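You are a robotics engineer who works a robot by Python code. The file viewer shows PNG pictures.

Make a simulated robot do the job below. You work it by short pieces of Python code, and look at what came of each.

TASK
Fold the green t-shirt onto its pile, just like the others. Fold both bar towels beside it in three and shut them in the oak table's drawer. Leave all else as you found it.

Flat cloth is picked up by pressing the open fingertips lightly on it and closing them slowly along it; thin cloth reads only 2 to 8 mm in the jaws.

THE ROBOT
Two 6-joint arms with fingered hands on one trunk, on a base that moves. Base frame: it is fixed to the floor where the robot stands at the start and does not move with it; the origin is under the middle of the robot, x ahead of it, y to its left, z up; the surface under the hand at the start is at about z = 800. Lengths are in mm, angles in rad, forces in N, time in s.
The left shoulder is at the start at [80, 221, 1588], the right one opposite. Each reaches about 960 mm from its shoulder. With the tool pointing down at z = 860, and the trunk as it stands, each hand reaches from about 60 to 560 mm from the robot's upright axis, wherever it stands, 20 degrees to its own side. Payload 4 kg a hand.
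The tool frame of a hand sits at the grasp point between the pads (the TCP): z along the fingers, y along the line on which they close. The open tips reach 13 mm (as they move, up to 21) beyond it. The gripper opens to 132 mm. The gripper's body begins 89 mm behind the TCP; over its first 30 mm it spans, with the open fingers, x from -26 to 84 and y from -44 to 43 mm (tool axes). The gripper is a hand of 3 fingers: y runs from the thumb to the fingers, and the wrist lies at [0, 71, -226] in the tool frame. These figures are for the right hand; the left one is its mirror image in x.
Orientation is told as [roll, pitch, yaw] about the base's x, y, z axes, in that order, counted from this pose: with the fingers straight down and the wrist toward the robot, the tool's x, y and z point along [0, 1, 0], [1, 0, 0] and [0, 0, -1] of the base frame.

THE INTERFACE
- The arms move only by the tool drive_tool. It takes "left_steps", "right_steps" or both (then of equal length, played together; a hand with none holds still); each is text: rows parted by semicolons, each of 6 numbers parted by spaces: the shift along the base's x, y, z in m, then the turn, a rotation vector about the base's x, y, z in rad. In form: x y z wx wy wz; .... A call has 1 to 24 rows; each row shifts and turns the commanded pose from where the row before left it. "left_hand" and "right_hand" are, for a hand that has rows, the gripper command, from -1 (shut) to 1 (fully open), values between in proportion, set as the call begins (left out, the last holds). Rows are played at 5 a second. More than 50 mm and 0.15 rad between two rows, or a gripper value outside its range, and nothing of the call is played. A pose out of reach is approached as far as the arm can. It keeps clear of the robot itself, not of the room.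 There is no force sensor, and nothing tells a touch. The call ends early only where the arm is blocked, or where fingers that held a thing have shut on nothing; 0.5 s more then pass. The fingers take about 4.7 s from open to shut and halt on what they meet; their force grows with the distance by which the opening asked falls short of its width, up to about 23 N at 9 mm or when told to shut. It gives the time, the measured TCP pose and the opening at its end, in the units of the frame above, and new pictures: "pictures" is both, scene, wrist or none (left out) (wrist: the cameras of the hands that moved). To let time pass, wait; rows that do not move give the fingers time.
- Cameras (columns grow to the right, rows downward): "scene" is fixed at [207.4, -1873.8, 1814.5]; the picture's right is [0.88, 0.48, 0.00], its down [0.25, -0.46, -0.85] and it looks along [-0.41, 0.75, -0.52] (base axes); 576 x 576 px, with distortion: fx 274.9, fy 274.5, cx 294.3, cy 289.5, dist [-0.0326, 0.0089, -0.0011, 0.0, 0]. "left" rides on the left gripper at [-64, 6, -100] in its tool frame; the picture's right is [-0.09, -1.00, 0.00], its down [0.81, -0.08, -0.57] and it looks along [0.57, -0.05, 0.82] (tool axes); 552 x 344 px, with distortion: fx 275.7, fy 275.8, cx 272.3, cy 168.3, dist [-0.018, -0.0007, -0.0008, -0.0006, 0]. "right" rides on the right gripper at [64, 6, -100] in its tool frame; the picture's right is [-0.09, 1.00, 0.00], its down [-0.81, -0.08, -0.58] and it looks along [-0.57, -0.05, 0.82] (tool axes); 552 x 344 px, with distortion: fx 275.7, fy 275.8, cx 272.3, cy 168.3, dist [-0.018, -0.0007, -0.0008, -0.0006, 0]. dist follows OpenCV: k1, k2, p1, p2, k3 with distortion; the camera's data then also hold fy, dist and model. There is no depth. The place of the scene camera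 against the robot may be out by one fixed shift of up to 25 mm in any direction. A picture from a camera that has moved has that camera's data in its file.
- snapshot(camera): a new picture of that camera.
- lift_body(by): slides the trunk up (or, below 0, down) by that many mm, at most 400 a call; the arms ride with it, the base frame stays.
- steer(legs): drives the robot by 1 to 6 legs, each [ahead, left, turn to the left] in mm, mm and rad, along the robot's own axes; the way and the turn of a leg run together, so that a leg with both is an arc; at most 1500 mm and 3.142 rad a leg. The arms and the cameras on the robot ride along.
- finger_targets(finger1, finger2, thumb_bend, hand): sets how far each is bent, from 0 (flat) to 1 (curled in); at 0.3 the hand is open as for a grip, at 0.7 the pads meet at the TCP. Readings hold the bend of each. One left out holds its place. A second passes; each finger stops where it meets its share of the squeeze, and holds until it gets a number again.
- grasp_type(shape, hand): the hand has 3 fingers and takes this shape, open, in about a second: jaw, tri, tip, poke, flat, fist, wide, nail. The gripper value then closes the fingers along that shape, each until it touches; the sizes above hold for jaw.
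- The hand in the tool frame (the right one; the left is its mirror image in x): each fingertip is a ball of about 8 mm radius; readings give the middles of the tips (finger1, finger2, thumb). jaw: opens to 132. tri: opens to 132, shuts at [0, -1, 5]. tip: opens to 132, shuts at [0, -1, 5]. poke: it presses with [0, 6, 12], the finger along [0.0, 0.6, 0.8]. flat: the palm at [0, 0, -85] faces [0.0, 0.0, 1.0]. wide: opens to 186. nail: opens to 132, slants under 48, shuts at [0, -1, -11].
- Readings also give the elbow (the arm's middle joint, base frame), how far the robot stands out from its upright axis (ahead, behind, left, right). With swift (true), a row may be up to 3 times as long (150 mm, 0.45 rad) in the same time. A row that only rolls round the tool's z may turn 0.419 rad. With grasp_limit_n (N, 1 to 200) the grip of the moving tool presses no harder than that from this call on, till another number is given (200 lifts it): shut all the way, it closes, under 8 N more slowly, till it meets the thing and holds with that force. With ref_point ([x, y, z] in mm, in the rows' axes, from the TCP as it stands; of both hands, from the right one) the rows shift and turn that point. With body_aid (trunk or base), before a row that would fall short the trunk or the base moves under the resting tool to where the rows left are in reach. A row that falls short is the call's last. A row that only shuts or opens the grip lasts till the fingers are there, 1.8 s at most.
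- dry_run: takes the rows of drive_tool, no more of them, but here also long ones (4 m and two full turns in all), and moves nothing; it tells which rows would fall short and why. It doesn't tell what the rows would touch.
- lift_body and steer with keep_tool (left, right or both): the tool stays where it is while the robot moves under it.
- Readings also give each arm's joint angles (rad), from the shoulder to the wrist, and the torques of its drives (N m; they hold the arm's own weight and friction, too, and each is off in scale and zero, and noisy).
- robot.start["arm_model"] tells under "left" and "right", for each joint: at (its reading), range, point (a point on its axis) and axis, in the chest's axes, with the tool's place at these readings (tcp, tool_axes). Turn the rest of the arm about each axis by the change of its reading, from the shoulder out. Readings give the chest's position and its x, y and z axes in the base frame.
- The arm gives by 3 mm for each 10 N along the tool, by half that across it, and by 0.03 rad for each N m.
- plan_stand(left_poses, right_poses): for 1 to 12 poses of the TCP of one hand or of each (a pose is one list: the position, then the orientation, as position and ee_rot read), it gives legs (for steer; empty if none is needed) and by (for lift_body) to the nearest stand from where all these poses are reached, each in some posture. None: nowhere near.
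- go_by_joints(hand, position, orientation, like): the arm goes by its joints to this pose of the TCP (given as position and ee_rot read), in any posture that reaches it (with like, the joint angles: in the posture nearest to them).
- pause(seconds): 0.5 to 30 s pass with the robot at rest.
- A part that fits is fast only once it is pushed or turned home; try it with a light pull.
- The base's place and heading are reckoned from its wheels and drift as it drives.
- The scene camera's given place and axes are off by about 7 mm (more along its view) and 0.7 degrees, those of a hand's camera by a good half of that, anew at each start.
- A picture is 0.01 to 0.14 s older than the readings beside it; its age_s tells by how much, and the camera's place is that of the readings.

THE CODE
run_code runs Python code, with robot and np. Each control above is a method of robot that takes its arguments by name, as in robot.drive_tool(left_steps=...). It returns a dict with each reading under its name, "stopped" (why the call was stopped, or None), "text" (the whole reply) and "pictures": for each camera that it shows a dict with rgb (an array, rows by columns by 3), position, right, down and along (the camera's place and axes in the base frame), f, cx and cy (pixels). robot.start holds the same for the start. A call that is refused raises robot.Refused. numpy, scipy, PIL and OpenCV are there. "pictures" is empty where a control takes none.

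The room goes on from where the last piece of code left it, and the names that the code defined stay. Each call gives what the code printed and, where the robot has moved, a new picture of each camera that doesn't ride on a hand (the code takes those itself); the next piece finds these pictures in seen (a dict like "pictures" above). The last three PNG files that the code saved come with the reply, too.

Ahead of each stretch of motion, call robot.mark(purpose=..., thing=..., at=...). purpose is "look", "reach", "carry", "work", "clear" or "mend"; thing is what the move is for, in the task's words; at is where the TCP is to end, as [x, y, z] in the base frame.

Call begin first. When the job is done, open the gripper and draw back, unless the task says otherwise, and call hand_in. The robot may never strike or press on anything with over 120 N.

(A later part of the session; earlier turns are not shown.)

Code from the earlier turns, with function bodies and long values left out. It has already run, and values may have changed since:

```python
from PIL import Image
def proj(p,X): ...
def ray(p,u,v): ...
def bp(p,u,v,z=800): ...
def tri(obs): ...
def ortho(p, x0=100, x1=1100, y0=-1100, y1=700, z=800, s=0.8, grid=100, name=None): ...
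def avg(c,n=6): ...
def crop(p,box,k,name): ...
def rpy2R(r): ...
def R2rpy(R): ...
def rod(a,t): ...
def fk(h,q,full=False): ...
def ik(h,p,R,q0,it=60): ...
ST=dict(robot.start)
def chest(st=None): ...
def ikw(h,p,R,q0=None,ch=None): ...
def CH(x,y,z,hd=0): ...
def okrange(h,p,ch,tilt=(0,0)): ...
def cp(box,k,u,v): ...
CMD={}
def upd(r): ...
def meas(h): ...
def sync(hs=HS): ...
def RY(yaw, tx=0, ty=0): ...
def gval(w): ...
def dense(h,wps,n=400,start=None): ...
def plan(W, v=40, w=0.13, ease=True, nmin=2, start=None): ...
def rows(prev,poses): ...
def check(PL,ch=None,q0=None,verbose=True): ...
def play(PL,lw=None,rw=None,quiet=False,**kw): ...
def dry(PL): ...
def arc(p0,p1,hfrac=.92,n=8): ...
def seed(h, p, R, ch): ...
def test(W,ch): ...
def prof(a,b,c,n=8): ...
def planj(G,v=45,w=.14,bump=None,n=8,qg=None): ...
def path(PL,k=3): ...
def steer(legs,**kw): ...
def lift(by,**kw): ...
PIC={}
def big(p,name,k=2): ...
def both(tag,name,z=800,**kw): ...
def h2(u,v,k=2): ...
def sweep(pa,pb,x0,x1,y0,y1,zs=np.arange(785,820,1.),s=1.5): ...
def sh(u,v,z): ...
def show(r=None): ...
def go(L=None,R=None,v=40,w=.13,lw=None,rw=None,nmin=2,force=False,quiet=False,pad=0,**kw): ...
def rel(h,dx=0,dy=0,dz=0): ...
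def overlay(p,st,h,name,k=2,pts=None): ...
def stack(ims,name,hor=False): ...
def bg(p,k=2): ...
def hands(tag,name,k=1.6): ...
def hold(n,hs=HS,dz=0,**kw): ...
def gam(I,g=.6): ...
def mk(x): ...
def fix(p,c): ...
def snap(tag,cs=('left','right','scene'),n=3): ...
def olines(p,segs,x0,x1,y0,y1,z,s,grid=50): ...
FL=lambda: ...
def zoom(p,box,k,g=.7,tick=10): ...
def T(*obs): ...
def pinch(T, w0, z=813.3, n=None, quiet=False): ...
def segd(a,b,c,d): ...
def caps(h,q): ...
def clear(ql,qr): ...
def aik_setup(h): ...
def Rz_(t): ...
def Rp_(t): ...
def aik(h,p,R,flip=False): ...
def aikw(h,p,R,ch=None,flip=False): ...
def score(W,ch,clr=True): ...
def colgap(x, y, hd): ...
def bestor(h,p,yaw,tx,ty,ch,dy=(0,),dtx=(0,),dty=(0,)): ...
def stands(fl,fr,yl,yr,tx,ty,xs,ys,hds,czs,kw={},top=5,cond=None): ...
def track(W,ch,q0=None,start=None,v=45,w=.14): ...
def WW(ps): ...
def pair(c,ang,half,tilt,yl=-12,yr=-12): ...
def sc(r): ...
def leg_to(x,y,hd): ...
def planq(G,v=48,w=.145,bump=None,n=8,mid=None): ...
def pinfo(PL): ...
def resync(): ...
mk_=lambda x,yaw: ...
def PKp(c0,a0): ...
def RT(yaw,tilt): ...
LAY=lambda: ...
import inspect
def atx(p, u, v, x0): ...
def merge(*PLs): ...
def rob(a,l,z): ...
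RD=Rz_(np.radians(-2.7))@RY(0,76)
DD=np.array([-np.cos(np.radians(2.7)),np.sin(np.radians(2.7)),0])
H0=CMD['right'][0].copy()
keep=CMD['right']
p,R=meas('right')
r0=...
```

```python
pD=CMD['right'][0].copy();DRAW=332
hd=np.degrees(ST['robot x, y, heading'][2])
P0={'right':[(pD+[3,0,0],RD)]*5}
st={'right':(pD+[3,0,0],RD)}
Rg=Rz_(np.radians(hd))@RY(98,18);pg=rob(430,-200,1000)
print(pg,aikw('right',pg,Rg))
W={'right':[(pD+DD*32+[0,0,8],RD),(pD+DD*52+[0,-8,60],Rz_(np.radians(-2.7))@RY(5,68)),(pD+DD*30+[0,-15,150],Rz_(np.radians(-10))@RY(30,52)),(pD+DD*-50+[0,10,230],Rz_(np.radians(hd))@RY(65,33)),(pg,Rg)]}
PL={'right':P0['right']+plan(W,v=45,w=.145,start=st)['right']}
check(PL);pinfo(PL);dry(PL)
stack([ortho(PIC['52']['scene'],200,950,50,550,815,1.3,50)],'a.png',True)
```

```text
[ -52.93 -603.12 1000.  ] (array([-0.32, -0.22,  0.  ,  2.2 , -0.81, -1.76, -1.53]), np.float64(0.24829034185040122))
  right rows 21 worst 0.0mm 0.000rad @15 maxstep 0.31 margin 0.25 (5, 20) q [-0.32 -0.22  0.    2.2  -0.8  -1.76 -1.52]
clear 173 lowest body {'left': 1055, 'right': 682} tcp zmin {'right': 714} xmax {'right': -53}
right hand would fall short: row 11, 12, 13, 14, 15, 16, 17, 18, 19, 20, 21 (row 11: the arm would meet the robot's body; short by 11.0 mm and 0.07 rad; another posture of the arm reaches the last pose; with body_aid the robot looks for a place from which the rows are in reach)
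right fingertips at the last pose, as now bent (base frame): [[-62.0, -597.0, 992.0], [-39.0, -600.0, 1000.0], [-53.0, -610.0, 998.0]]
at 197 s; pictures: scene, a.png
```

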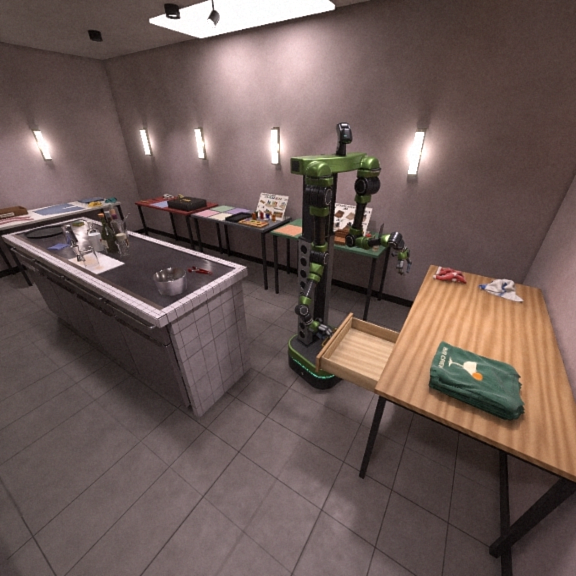

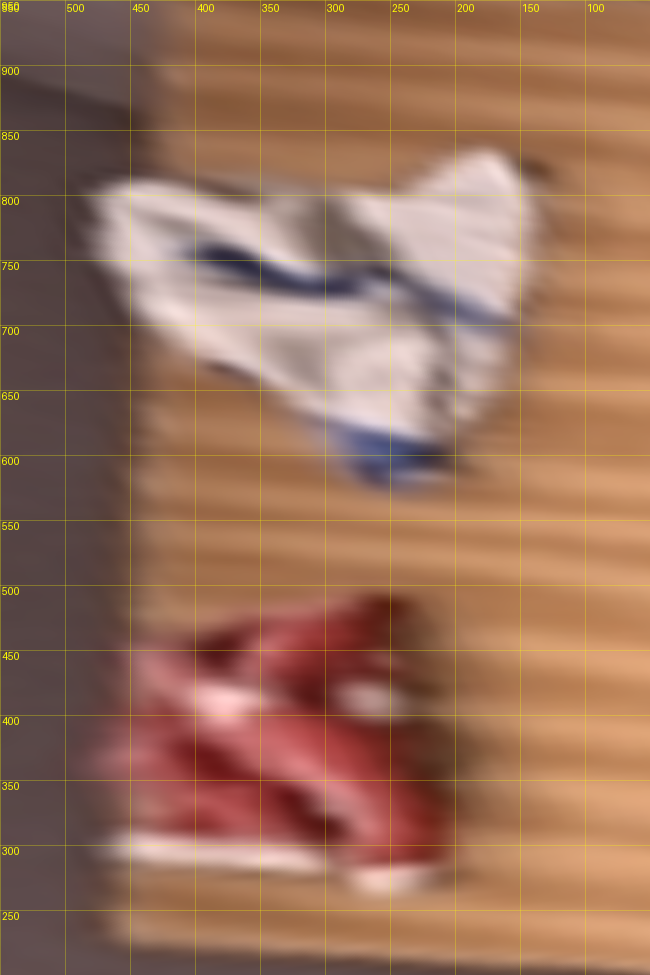

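```python
PL={'right':P0['right']+plan({'right':[(pD+DD*25+[0,0,5],RD),(pD+DD*45+[0,-5,22],RD)]},v=25,start=st)['right']}
r0=robot.dry_run(right_steps=rows(CMD['right'],PL['right']));print(r0['text'][:200])
if r0['text'].startswith('every'):
    robot.mark(purpose='clear',thing="the oak table's drawer",at=[-240,-680,835])
    play(PL,rw=40)
    lift(100)
    Rg=Rz_(np.radians(hd))@RY(98,18);pg=rob(430,-200,1098)
    PL=planq({'right':(pg,Rg)});check(PL);pinfo(PL);path(PL);dry(PL)
```

```text
every row is in reach
right fingertips at the last pose, as now bent (base frame): [[-234.0, -668.0, 739.0], [-235.0, -692.0, 740.0], [-239.0, -680.0, 729.0]]
  left [  91.7 -177.7  998.8] err [-0.6  0.4  1.1] rot 0.002 w 36.0 tipz [981.3 988.  987.6] tq [0.86, 3.88, -0.58, 9.25, -0.7, 0.19, 0.09]
  right [-238.8 -678.9  735.1] err [-0.22  0.34 -0.9 ] rot 0.004 w 39.3 tipz [753.  753.2 698.7] tq [0.99, 0.83, -0.16, 4.59, 0.41, -0.55, 0.18]
  t 199.6 stopped None base [-395.9, -275.6, -0.327] chest [-394.8, -277.1, 1482.4]
  left [  91.8 -177.7 1098.6] err [0. 0. 0.] rot 0.000 w 36.0 tipz [1081.1 1087.8 1087.4] tq [0.8, 3.69, -0.22, 9.77, -0.8, 0.1, 0.01]
  right [-239.3 -679.3  834.5] err [0. 0. 0.] rot 0.000 w 39.3 tipz [852.5 852.6 798.1] tq [0.37, 0.96, -0.18, 4.15, 0.38, -0.5, 0.23]
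  t 201.4 stopped None base [-396.0, -275.6, -0.327] chest [-395.0, -277.3, 1582.8]
  right rows 17 worst 0.1mm 0.000rad @13 maxstep 0.15 margin 0.25 (5, 16) q [-0.31 -0.22  0.    2.19 -0.8  -1.75 -1.52]
clear 216 lowest body {'left': 1155, 'right': 805} tcp zmin {'right': 835} xmax {'right': -53}
right [(-238, -677, 835), (-226, -662, 846), (-212, -659, 866), (-180, -665, 907), (-118, -657, 983), (-58, -611, 1085)]
every row is in reach
right fingertips at the last pose, as now bent (base frame): [[-57.0, -575.0, 1089.0], [-34.0, -579.0, 1097.0], [-57.0, -632.0, 1096.0]]
at 201 s; pictures: scene
```

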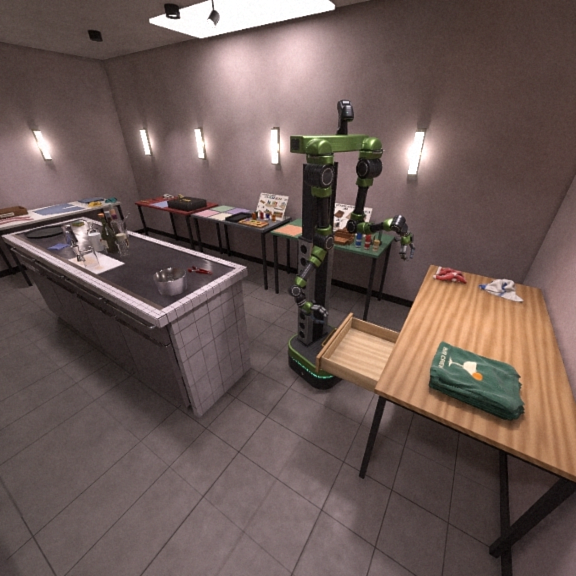

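```python
for z in (1000,1030):
  for tx in (0,5,10):
    print(z,tx,round(aikw('right',rob(440,-125,z),Rz_(np.radians(hd))@RY(98,tx))[1],2),round(aikw('left',rob(440,165,z),Rz_(np.radians(hd))@RY(-98,tx))[1],2))
G={'right':(rob(440,-125,1020),Rz_(np.radians(hd))@RY(98,6)),'left':(rob(440,165,1020),Rz_(np.radians(hd))@RY(-98,6))}
PL=planq(G);check(PL);pinfo(PL);path(PL);dry(PL)
```

```text
1000 0 0.12 0.18
1000 5 0.17 0.24
1000 10 0.22 0.29
1030 0 0.06 0.12
1030 5 0.11 0.17
1030 10 0.16 0.23
  right rows 18 worst 0.1mm 0.000rad @14 maxstep 0.15 margin 0.14 (5, 17) q [-0.46 -0.04  0.    1.82 -0.74 -1.87 -1.4 ]
  left rows 18 worst 0.0mm 0.000rad @0 maxstep 0.03 margin 0.20 (5, 17) q [-0.37 -0.07  0.    1.86 -0.74 -1.8  -1.48]
clear 54 lowest body {'left': 1081, 'right': 805} tcp zmin {'right': 835, 'left': 1020} xmax {'right': -19, 'left': 92}
right [(-237, -676, 835), (-220, -657, 840), (-203, -645, 851), (-173, -640, 872), (-115, -625, 915), (-41, -568, 989)]
left [(92, -179, 1097), (91, -191, 1084), (90, -206, 1070), (87, -221, 1056), (82, -237, 1041), (76, -255, 1025)]
every row is in reach
left fingertips at the last pose, as now bent (base frame): [[52.0, -277.0, 1013.0], [73.0, -289.0, 1016.0], [86.0, -237.0, 1017.0]]
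right fingertips at the last pose, as now bent (base frame): [[-25.0, -506.0, 1014.0], [-1.0, -510.0, 1017.0], [-24.0, -564.0, 1017.0]]
at 201 s; pictures: scene
```

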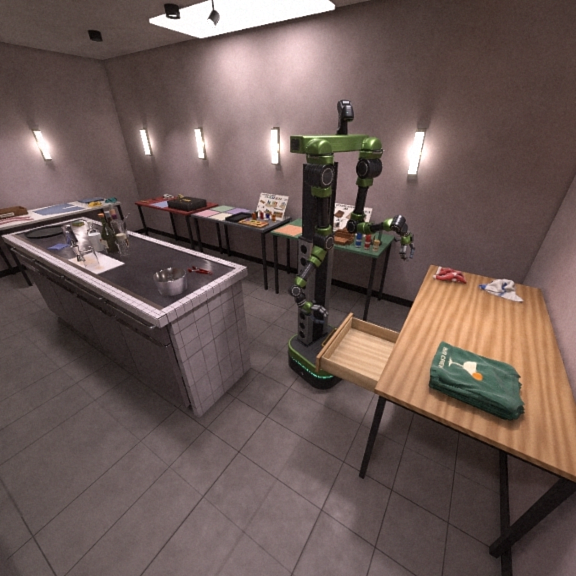

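```python
robot.mark(purpose='reach',thing='red bar towel',at=[300,330,1020])
play(PL,lw=36,rw=36)
snap('53')
steer([leg_to(-150,270,0)])
snap('54');hands('54','h.png',2);big(PIC['53']['right'],'a.png',2)
```

```text
left [  73.9 -260.9 1020. ] err [ 0.22 -0.23  0.  ] rot 0.006 w 37.2 tipz [1005.8 1007.2 1008.3] tq [0.48, 6.09, 0.02, 9.45, -0.63, -0.28, 0.02]
  right [ -18.2 -535.4 1020.8] err [ 1.27 -0.09  0.8 ] rot 0.005 w 38.2 tipz [1006.  1008.7 1008.9] tq [0.5, 8.12, 0.02, 7.05, -0.53, 0.06, 0.21]
  t 205.5 stopped None base [-396.0, -275.6, -0.327] chest [-393.4, -277.3, 1582.6]
  left [ 276.4  340.6 1019.8] err [0. 0. 0.] rot 0.000 w 37.2 tipz [1005.6 1007.  1008.1] tq [0.69, 5.7, 0.03, 9.22, -0.72, -0.17, 0.07]
  right [ 261.1   51.1 1020.5] err [0. 0. 0.] rot 0.000 w 38.2 tipz [1005.8 1008.5 1008.5] tq [0.38, 8.22, -0.09, 7.0, -0.5, -0.02, 0.12]
  t 213.1 stopped stopped in leg 1: the robot was blocked (the scanner: something stands in the base's way); the commanded pose is now the measured one base [-168.4, 200.6, -0.053] chest [-169.4, 199.6, 1582.6]
at 213 s; pictures: scene, h.png, a.png
```

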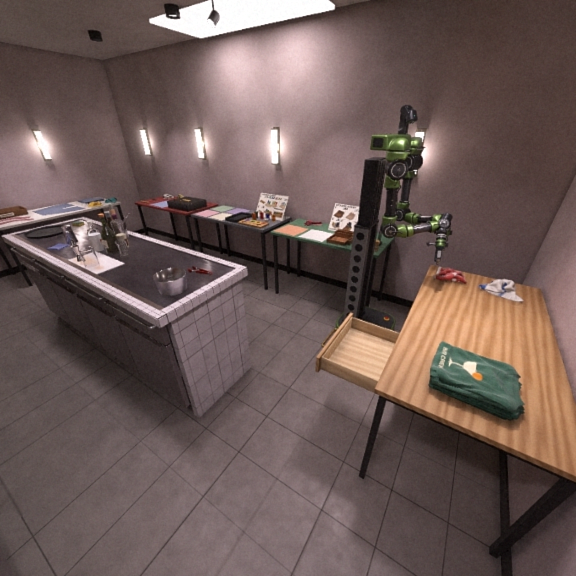

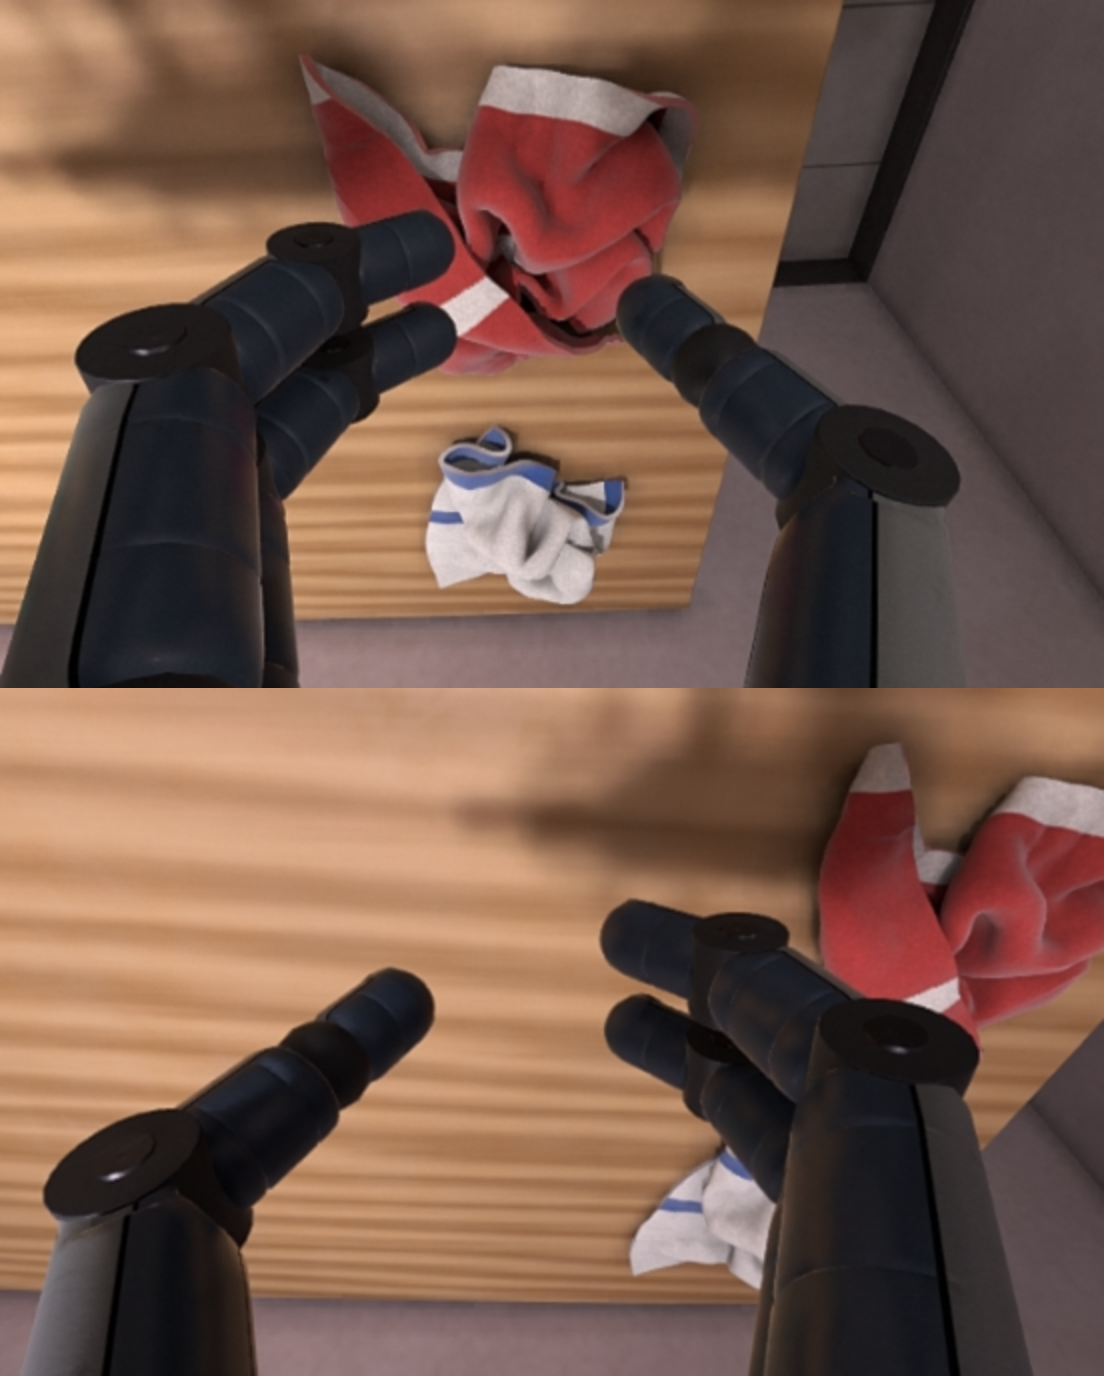

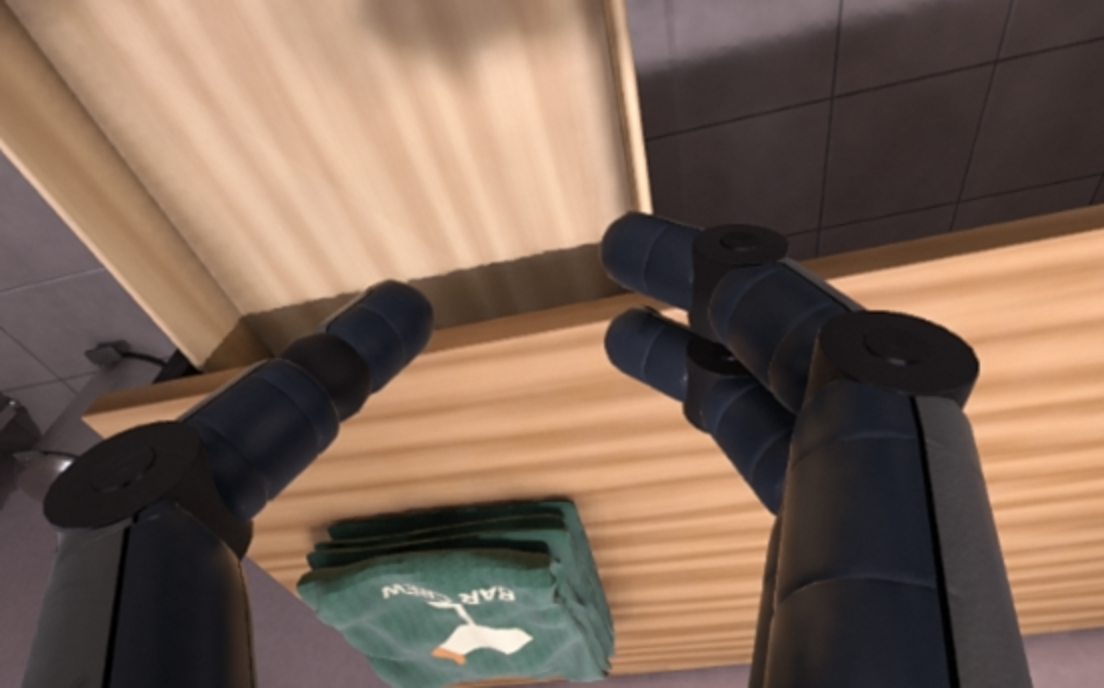

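```python
P=PIC['54']
print('side table legs',[bp(PIC['48']['scene'],u,v,0).round() for u,v in [(366.5,321),(379.5,300),(275.5,293)]])
stack([ortho(P['left'],200,560,130,500,815,2.4,50),ortho(P['right'],200,560,130,500,815,2.4,50)],'a.png',True)
stack([zoom(P['left'],(135,15,365,200),5)],'b.png',True)
stack([zoom(P['left'],(200,200,325,310),8),zoom(P['right'],(300,205,400,315),8)],'c.png',True)
```

```text
side table legs [array([-225.,  541.,    0.]), array([-205., 1022.,    0.]), array([-1382.,   552.,     0.])]
at 213 s; pictures: a.png, b.png, c.png
```

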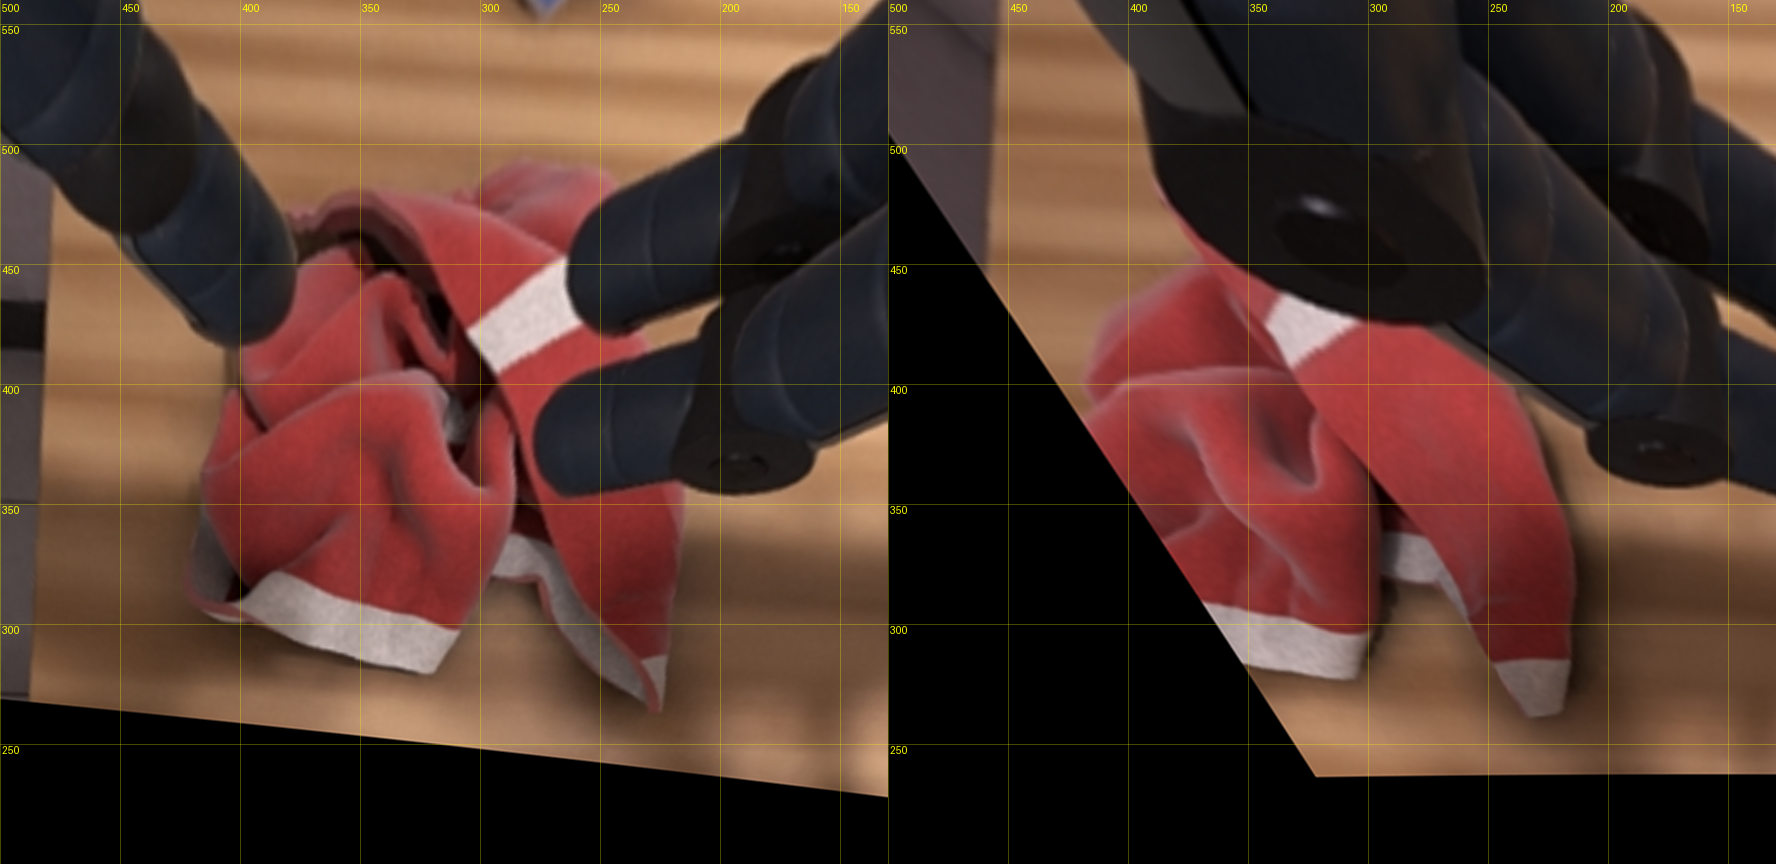

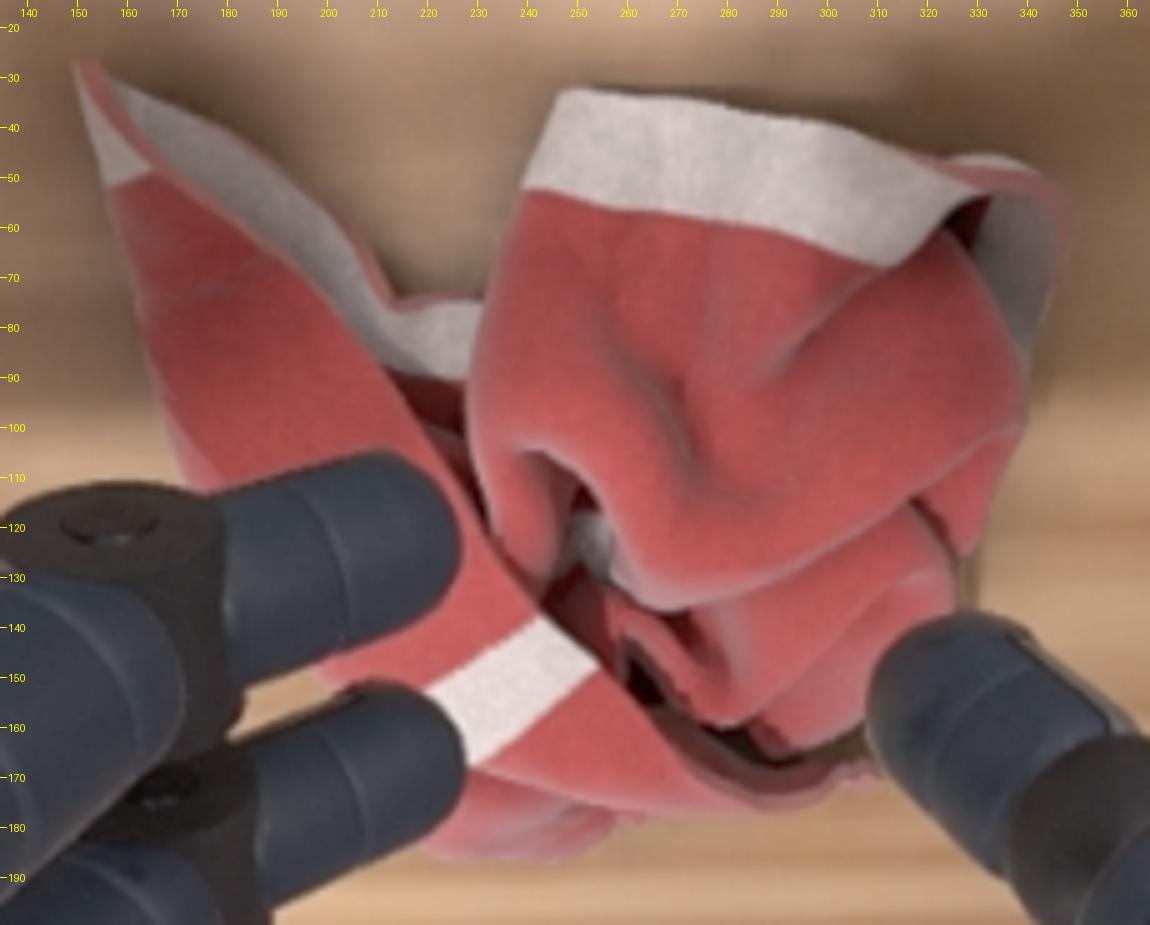

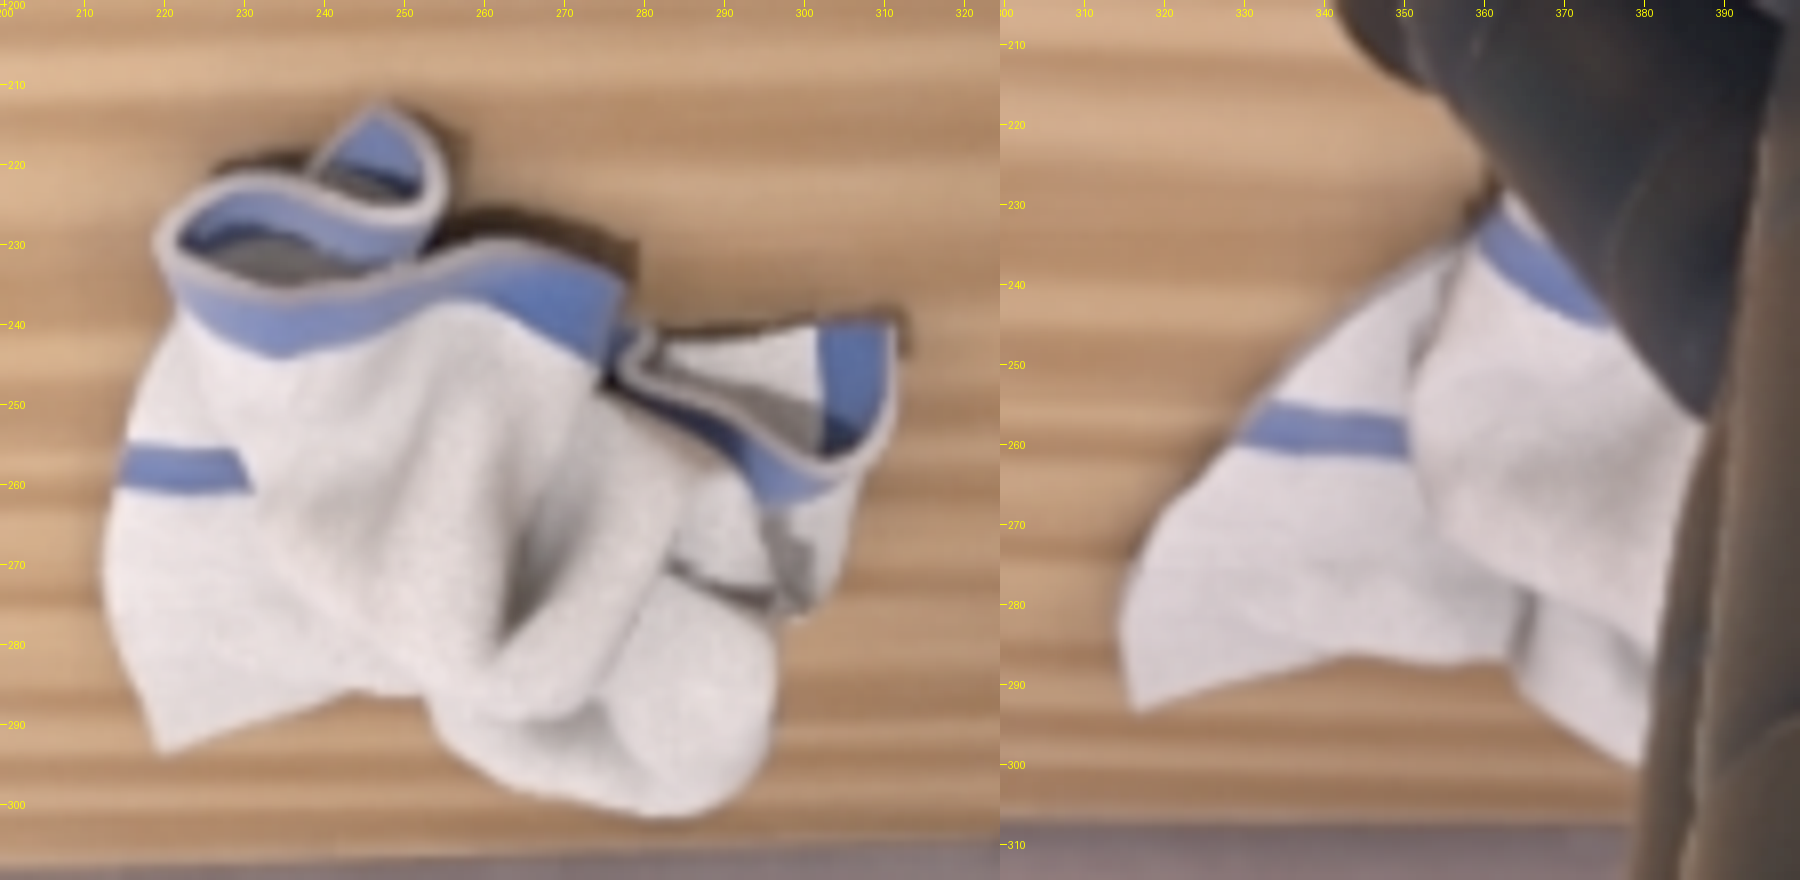

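```python
stack([zoom(P['right'],(400,15,552,200),5)],'b.png',True)
p=PIC['53']['right']
print('drawer',[bp(p,u,v,z).round() for u,v,z in [(121.5,158.5,672),(299,121,672),(8,0,672),(100,184,750),(0,72,750),(306,0,750),(321,105,750)]])
```

```text
drawer [array([ 172., -912.,  672.]), array([ 185., -538.,  672.]), array([-122., -889.,  672.]), array([ 168., -918.,  750.]), array([ -52., -908.,  750.]), array([ -18., -491.,  750.]), array([ 119., -496.,  750.])]
at 213 s; pictures: b.png
```

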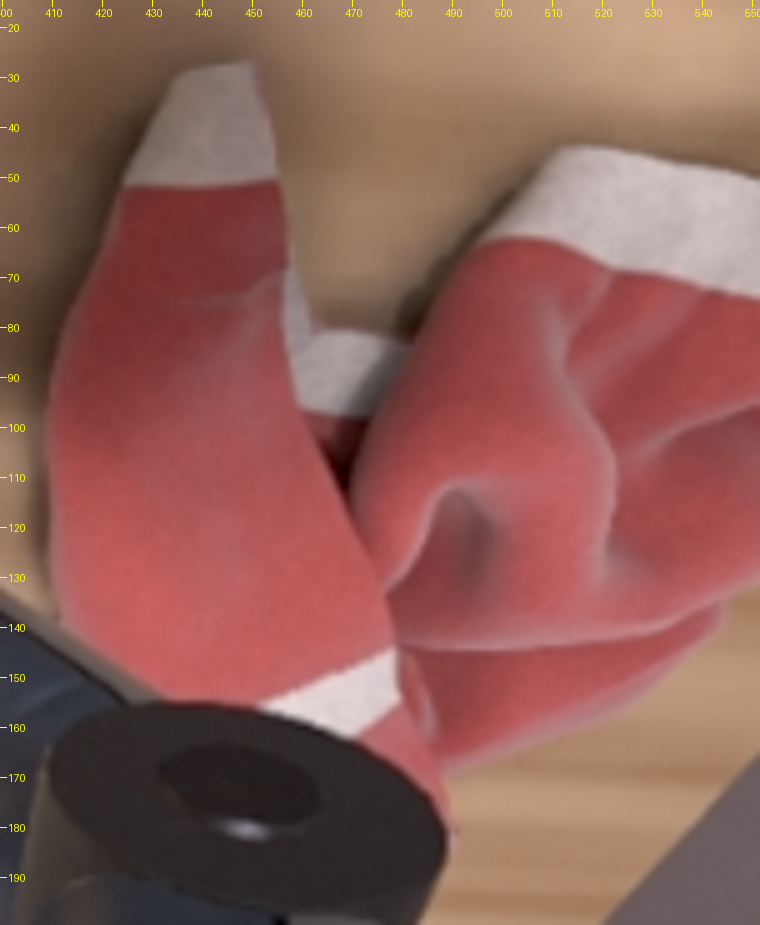

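```python
pts={'A tip':((152,27),(450,27)),'A band/edge':((164,49),(455,50.5)),'A low':((156,52),(424,52)),'stripe1':((243,138),(478.5,144)),'stripe2':((254,147.5),(479.5,154)),'B':((247,32.5),(512,44)),'B band':((239,52),(495,63)),'band kink':((213,75),(463,81))}
for k,(a,b) in pts.items():
    X,e=T(('54','left',*a),('54','right',*b));print(k,X.round(1),np.round(e,1).tolist())
for k,(a,b) in {'W plain':((220,293.5),(316.5,293.5)),'W stripe':((215,255),(334,254.5)),'W stripe2':((214,260.5),(329,259.5))}.items():
    X,e=T(('54','left',*a),('54','right',*b));print(k,X.round(1),np.round(e,1).tolist())
l=P['left']
print([bp(l,u,v,z).round() for u,v,z in [(311,240,803),(277,235,815),(247,213,803),(220,230,835)]])
print('table',[bp(l,u,v,800).round() for u,v in [(421,5),(386,145),(346,302),(150,310)]])
```

```text
A tip [261.  230.1 820.9] [[-0.3, -1.5], [-0.4, 1.5]]
A band/edge [279.9 238.2 830.7] [[-0.2, -1.1], [-0.3, 1.1]]
A low [288.5 219.5 808.1] [[-0.1, -0.6], [-0.1, 0.6]]
stripe1 [380.7 300.3 849.9] [[-0.0, -0.3], [-0.0, 0.3]]
stripe2 [397.  310.5 848.2] [[0.0, -0.2], [0.0, 0.1]]
B [282.3 318.4 799.9] [[-0.0, -0.6], [-0.2, 0.6]]
B band [300.8 306.8 803.9] [[0.0, 0.3], [0.1, -0.3]]
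band kink [319.5 274.5 811.1] [[0.0, -0.1], [-0.0, 0.1]]
W plain [848.8 157.8 813.1] [[-0.1, 1.2], [-0.0, -1.2]]
W stripe [699.2 181.  800. ] [[-0.0, 0.6], [-0.0, -0.6]]
W stripe2 [720.5 173.4 799.4] [[-0.0, 0.5], [-0.0, -0.5]]
[array([662., 379., 803.]), array([621., 317., 815.]), array([568., 270., 803.]), array([568., 227., 835.])]
table [array([276., 496., 800.]), array([449., 488., 800.]), array([962., 468., 800.]), array([947., -62., 800.])]
at 213 s; pictures: none, as the robot has not moved
```

```python
for cz in (1400,1480,1580):
  ch=CH(0,0,cz,0)
  for yw,tx in [(0,0),(0,15),(30,0),(150,0),(165,0),(180,0),(-165,0),(-150,0),(165,-15)]:
    s=''
    for z in (815,960):
        s+=' | '+' '.join('%5.2f'%max(-.99,aikw('right',(x,-135,z),RY(yw,tx),ch)[1]) for x in (200,280,360,440,520,600,680))
    print(cz,'%4d %3d'%(yw,tx),s)
```

```text
1400    0   0  | -0.27 -0.36 -0.39 -0.37 -0.28 -0.09 -0.53 | -0.69 -0.78 -0.80 -0.76 -0.68 -0.54 -0.25
1400    0  15  |  0.03 -0.10 -0.16 -0.17 -0.13 -0.03  0.05 | -0.42 -0.56 -0.61 -0.59 -0.53 -0.42 -0.26
1400   30   0  | -0.36 -0.40 -0.40 -0.36 -0.26 -0.08 -0.49 | -0.82 -0.85 -0.82 -0.75 -0.65 -0.50 -0.23
1400  150   0  |  0.32  0.40  0.52  0.68  0.74  0.72  0.54 | -0.08  0.01  0.16  0.34  0.40  0.48  0.55
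1400  165   0  |  0.22  0.38  0.49  0.52  0.45  0.42  0.43 | -0.10 -0.02  0.12  0.31  0.30  0.28  0.29
1400  180   0  |  0.14  0.36  0.31  0.18  0.12  0.08  0.07 | -0.13 -0.04  0.10  0.09  0.05  0.02  0.01
1400 -165   0  |  0.07  0.12 -0.09 -0.09 -0.04  0.00  0.04 | -0.14 -0.05 -0.11 -0.11 -0.07 -0.04 -0.01
1400 -150   0  |  0.03  0.10  0.22  0.27  0.31  0.35  0.41 | -0.15 -0.05  0.10  0.16  0.19  0.23  0.27
1400  165 -15  |  0.33  0.43  0.45  0.38  0.34  0.33  0.17 | -0.07  0.06  0.16  0.20  0.24  0.23  0.24
1480    0   0  | -0.06 -0.14 -0.16 -0.13 -0.02 -0.28 -0.94 | -0.45 -0.55 -0.58 -0.55 -0.47 -0.32 -0.25
1480    0  15  |  0.24  0.12  0.07  0.06  0.11  0.25 -0.38 | -0.15 -0.29 -0.36 -0.36 -0.31 -0.22 -0.04
1480   30   0  | -0.13 -0.17 -0.17 -0.12 -0.00 -0.26 -0.90 | -0.55 -0.60 -0.59 -0.54 -0.45 -0.29 -0.21
1480  150   0  |  0.32  0.57  0.77  0.90  0.84  0.66  0.07 |  0.14  0.21  0.34  0.51  0.60  0.63  0.65
1480  165   0  |  0.22  0.48  0.74  0.63  0.56  0.54  0.15 |  0.12  0.19  0.31  0.44  0.38  0.35  0.36
1480  180   0  |  0.14  0.42  0.40  0.25  0.17  0.13  0.13 |  0.10  0.17  0.25  0.14  0.08  0.05  0.04
1480 -165   0  |  0.07  0.18 -0.08 -0.08 -0.02  0.03  0.10 |  0.07  0.08 -0.10 -0.10 -0.05 -0.02  0.02
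1480 -150   0  |  0.03  0.15  0.29  0.35  0.39  0.45  0.16 |  0.03  0.07  0.17  0.22  0.25  0.29  0.34
1480  165 -15  |  0.41  0.68  0.53  0.45  0.41  0.36 -0.26 |  0.14  0.25  0.40  0.33  0.29  0.28  0.30
1580    0   0  |  0.21  0.15  0.16  0.17 -0.35 -0.92 -0.99 | -0.18 -0.27 -0.29 -0.27 -0.18 -0.03 -0.70
1580    0  15  |  0.42  0.40  0.37  0.38  0.13 -0.41 -0.99 |  0.13 -0.00 -0.06 -0.07 -0.03  0.08 -0.13
1580   30   0  |  0.15  0.13  0.15  0.18 -0.33 -0.89 -0.99 | -0.26 -0.30 -0.30 -0.26 -0.16  0.00 -0.67
1580  150   0  |  0.32  0.57  0.72  0.65  0.43 -0.06 -0.59 |  0.32  0.51  0.62  0.78  0.79  0.78  0.34
1580  165   0  |  0.22  0.48  0.52  0.47  0.41  0.01 -0.52 |  0.22  0.48  0.59  0.56  0.49  0.47  0.43
1580  180   0  |  0.14  0.40  0.35  0.33  0.29  0.05 -0.48 |  0.14  0.42  0.34  0.21  0.14  0.10  0.09
1580 -165   0  |  0.07  0.22 -0.06 -0.06  0.04  0.06 -0.48 |  0.07  0.14 -0.09 -0.09 -0.03  0.01  0.06
1580 -150   0  |  0.03  0.22  0.32  0.36  0.35  0.03 -0.52 |  0.03  0.12  0.25  0.30  0.34  0.39  0.43
1580  165 -15  |  0.41  0.73  0.65  0.57  0.21 -0.31 -0.89 |  0.41  0.53  0.49  0.41  0.37  0.36 -0.01
at 213 s; pictures: none, as the robot has not moved
```

```python
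c=[]
for t in PIC:
    for cam in ('left','right'):
        if cam in PIC[t]:
            p=PIC[t][cam];X=np.array([455,395,825.]);d=X-np.array(p['position'])
            if d@np.array(p['along'])>50:
                u,v=np.ravel(proj(p,X))[:2]
                if 10<u<542 and 10<v<334: c.append((round(np.linalg.norm(d)),t,cam,round(u),round(v)))
c.sort();print(c)
ims=[]
for d,t,cam,u,v in c[:8]:
    r_=int(max(25,45000/d));u0=int(np.clip(u-r_,0,552-2*r_));v0=int(np.clip(v-r_,0,344-2*r_))
    im=Image.fromarray(np.clip(PIC[t][cam]['rgb'][v0:v0+2*r_,u0:u0+2*r_],0,255).astype(np.uint8)).resize((400,400),Image.BICUBIC);ims.append(im)
o=Image.new('RGB',(1600,800))
for i,im in enumerate(ims): o.paste(im,(i%4*400,i//4*400))
o.save('a.png')
```

```text
[(384, '54', 'left', 322, 165), (412, '1', 'left', 371, 227), (519, '54', 'right', 509, 175), (594, '0', 'left', 307, 302), (1047, '48', 'left', 223, 328)]
at 213 s; pictures: a.png
```

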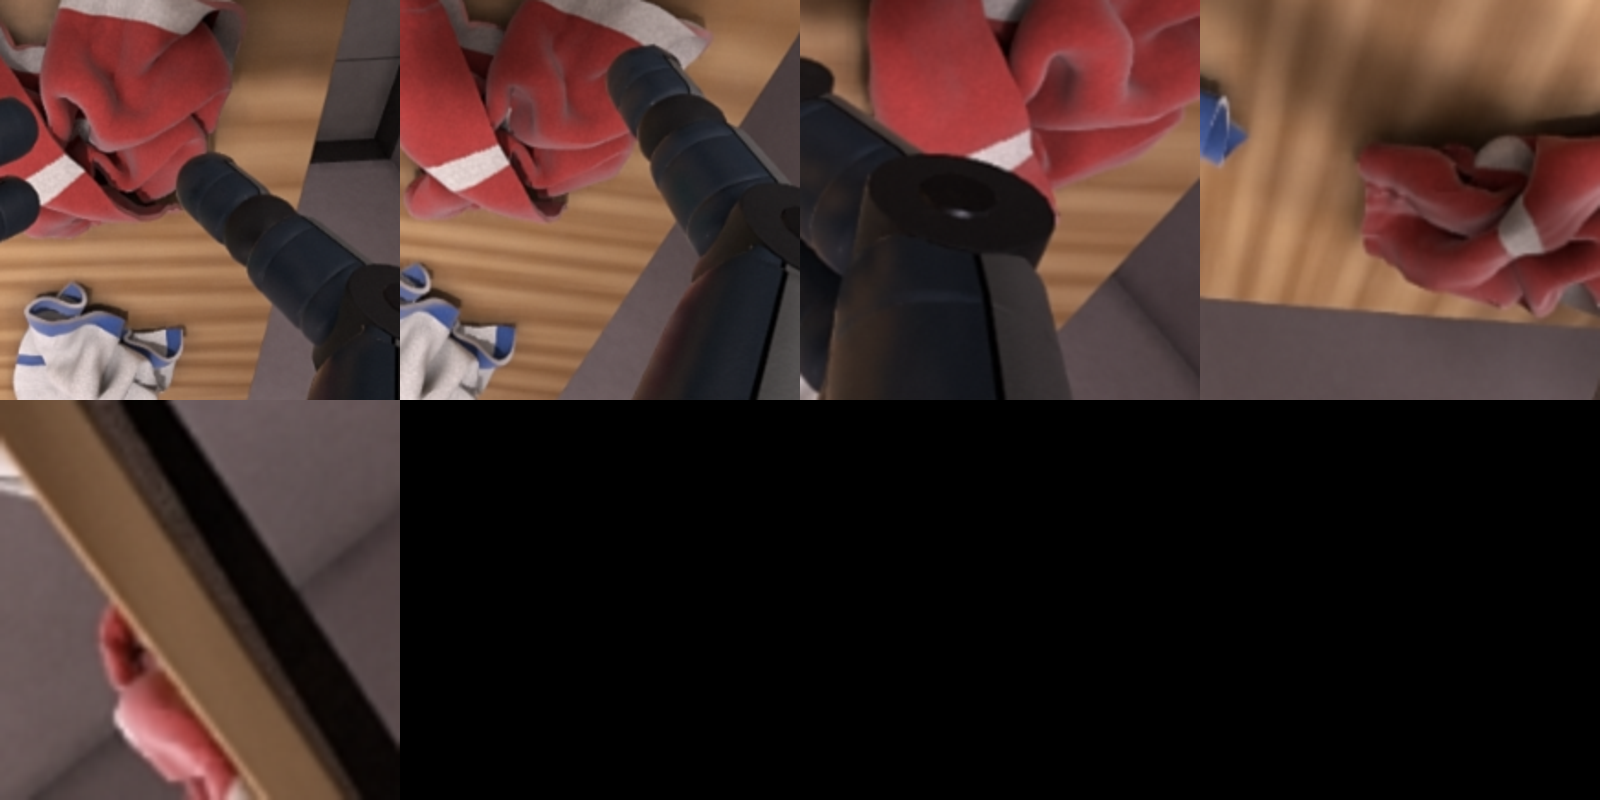

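```python
stack([zoom(PIC['1']['left'],(270,150,420,270),6),zoom(PIC['54']['left'],(230,100,340,220),6)],'a.png',True)
stack([zoom(PIC['0']['left'],(260,210,440,330),7)],'b.png',True)
for t in ('0','1'): print(t,PIC[t]['left']['position'],PIC[t]['left']['along'],PIC[t]['left']['right'])
```

```text
0 [ 569.51 -113.95 1109.8 ] [-0.05  0.57 -0.82] [-1.   -0.09  0.  ]
1 [ 184.95  233.59 1090.39] [ 0.57  0.05 -0.82] [-0.09  1.   -0.  ]
at 213 s; pictures: a.png, b.png
```

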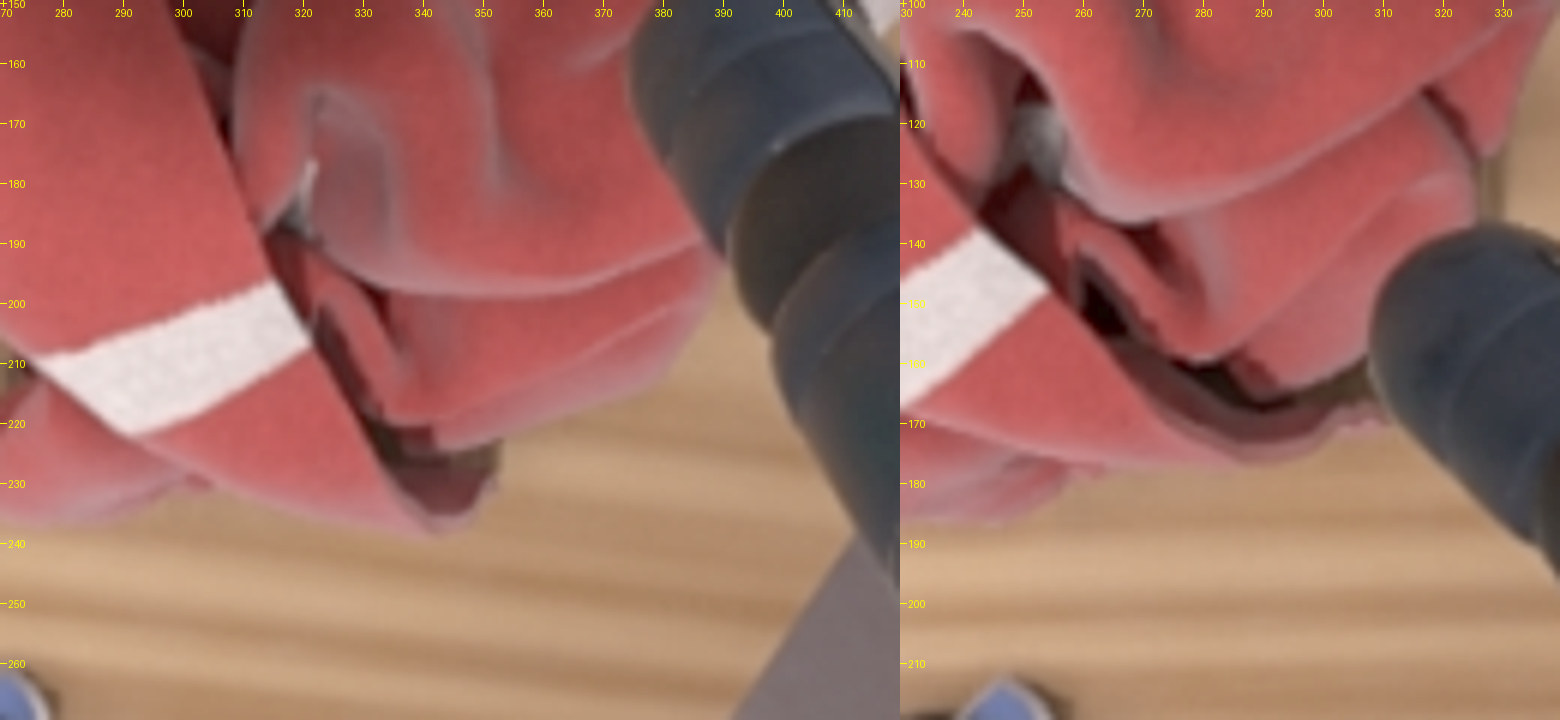

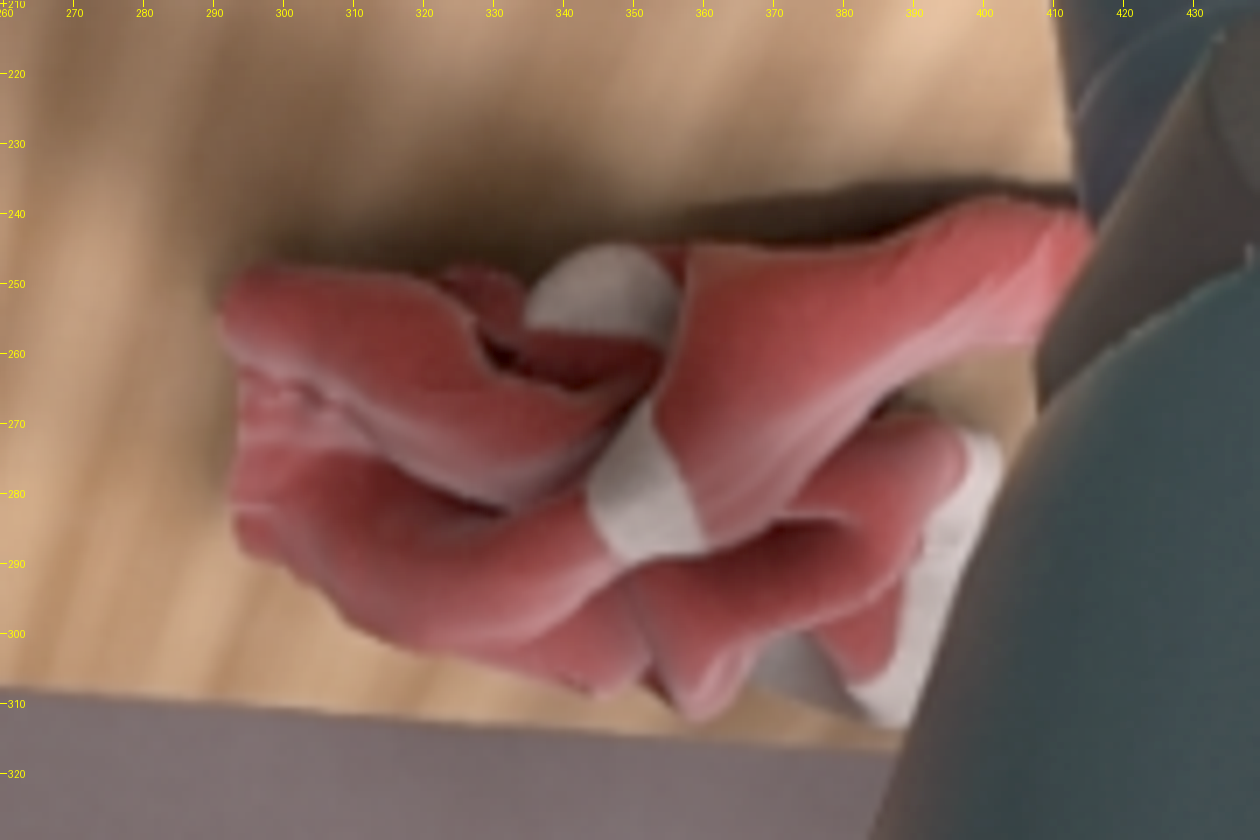

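```python
print('D',T(('1','left',352,229),('54','left',310,168.5)))
print('D w/0',T(('1','left',352,229),('0','left',293,284)))
print('bend',T(('1','left',343,237.5),('54','left',290,174)))
print('bend w/0',T(('54','left',290,174),('0','left',312,300)))
print('stripe',T(('1','left',321.5,207),('54','left',254,147.5)),T(('1','left',321.5,207),('0','left',348,291)))
l=PIC['54']['left'];l1=PIC['1']['left'];l0=PIC['0']['left']
for z in (803,815,830,845):
    print(z,bp(l,310,168.5,z).round(),bp(l1,352,229,z).round(),bp(l0,293,284,z).round(),'|',bp(l,290,174,z).round(),bp(l1,343,237.5,z).round(),bp(l0,312,300,z).round())
p=PIC['48']['scene']
stack([zoom(p,(275,310,370,400),9)],'a.png',True)
```

```text
D (array([479.26, 379.91, 804.96]), [array([ 0.4, -1.4]), array([-0.3,  1.4])])
D w/0 (array([483.53, 379.89, 800.88]), [array([-0.9, -1.4]), array([-0.6,  1.2])])
bend (array([447.29, 349.36, 849.9 ]), [array([ 0.8, -2.5]), array([-0.5,  2.5])])
bend w/0 (array([452.62, 351.69, 843.1 ]), [array([1.2, 1.8]), array([ 1. , -1.3])])
stripe (array([396.24, 310.48, 853.07]), [array([ 0.6, -1.8]), array([-0.3,  1.8])]) (array([401.01, 310.82, 850.35]), [array([-0.2, -0.3]), array([-0.1,  0.3])])
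803 [478. 381. 803.] [484. 381. 803.] [484. 372. 803.] | [486. 350. 803.] [504. 372. 803.] [436. 427. 803.]
815 [468. 379. 815.] [472. 375. 815.] [487. 353. 815.] | [475. 350. 815.] [491. 366. 815.] [442. 406. 815.]
830 [454. 378. 830.] [456. 367. 830.] [491. 330. 830.] | [461. 350. 830.] [474. 359. 830.] [448. 379. 830.]
845 [441. 376. 845.] [440. 359. 845.] [495. 306. 845.] | [448. 350. 845.] [457. 352. 845.] [455. 353. 845.]
at 213 s; pictures: a.png
```

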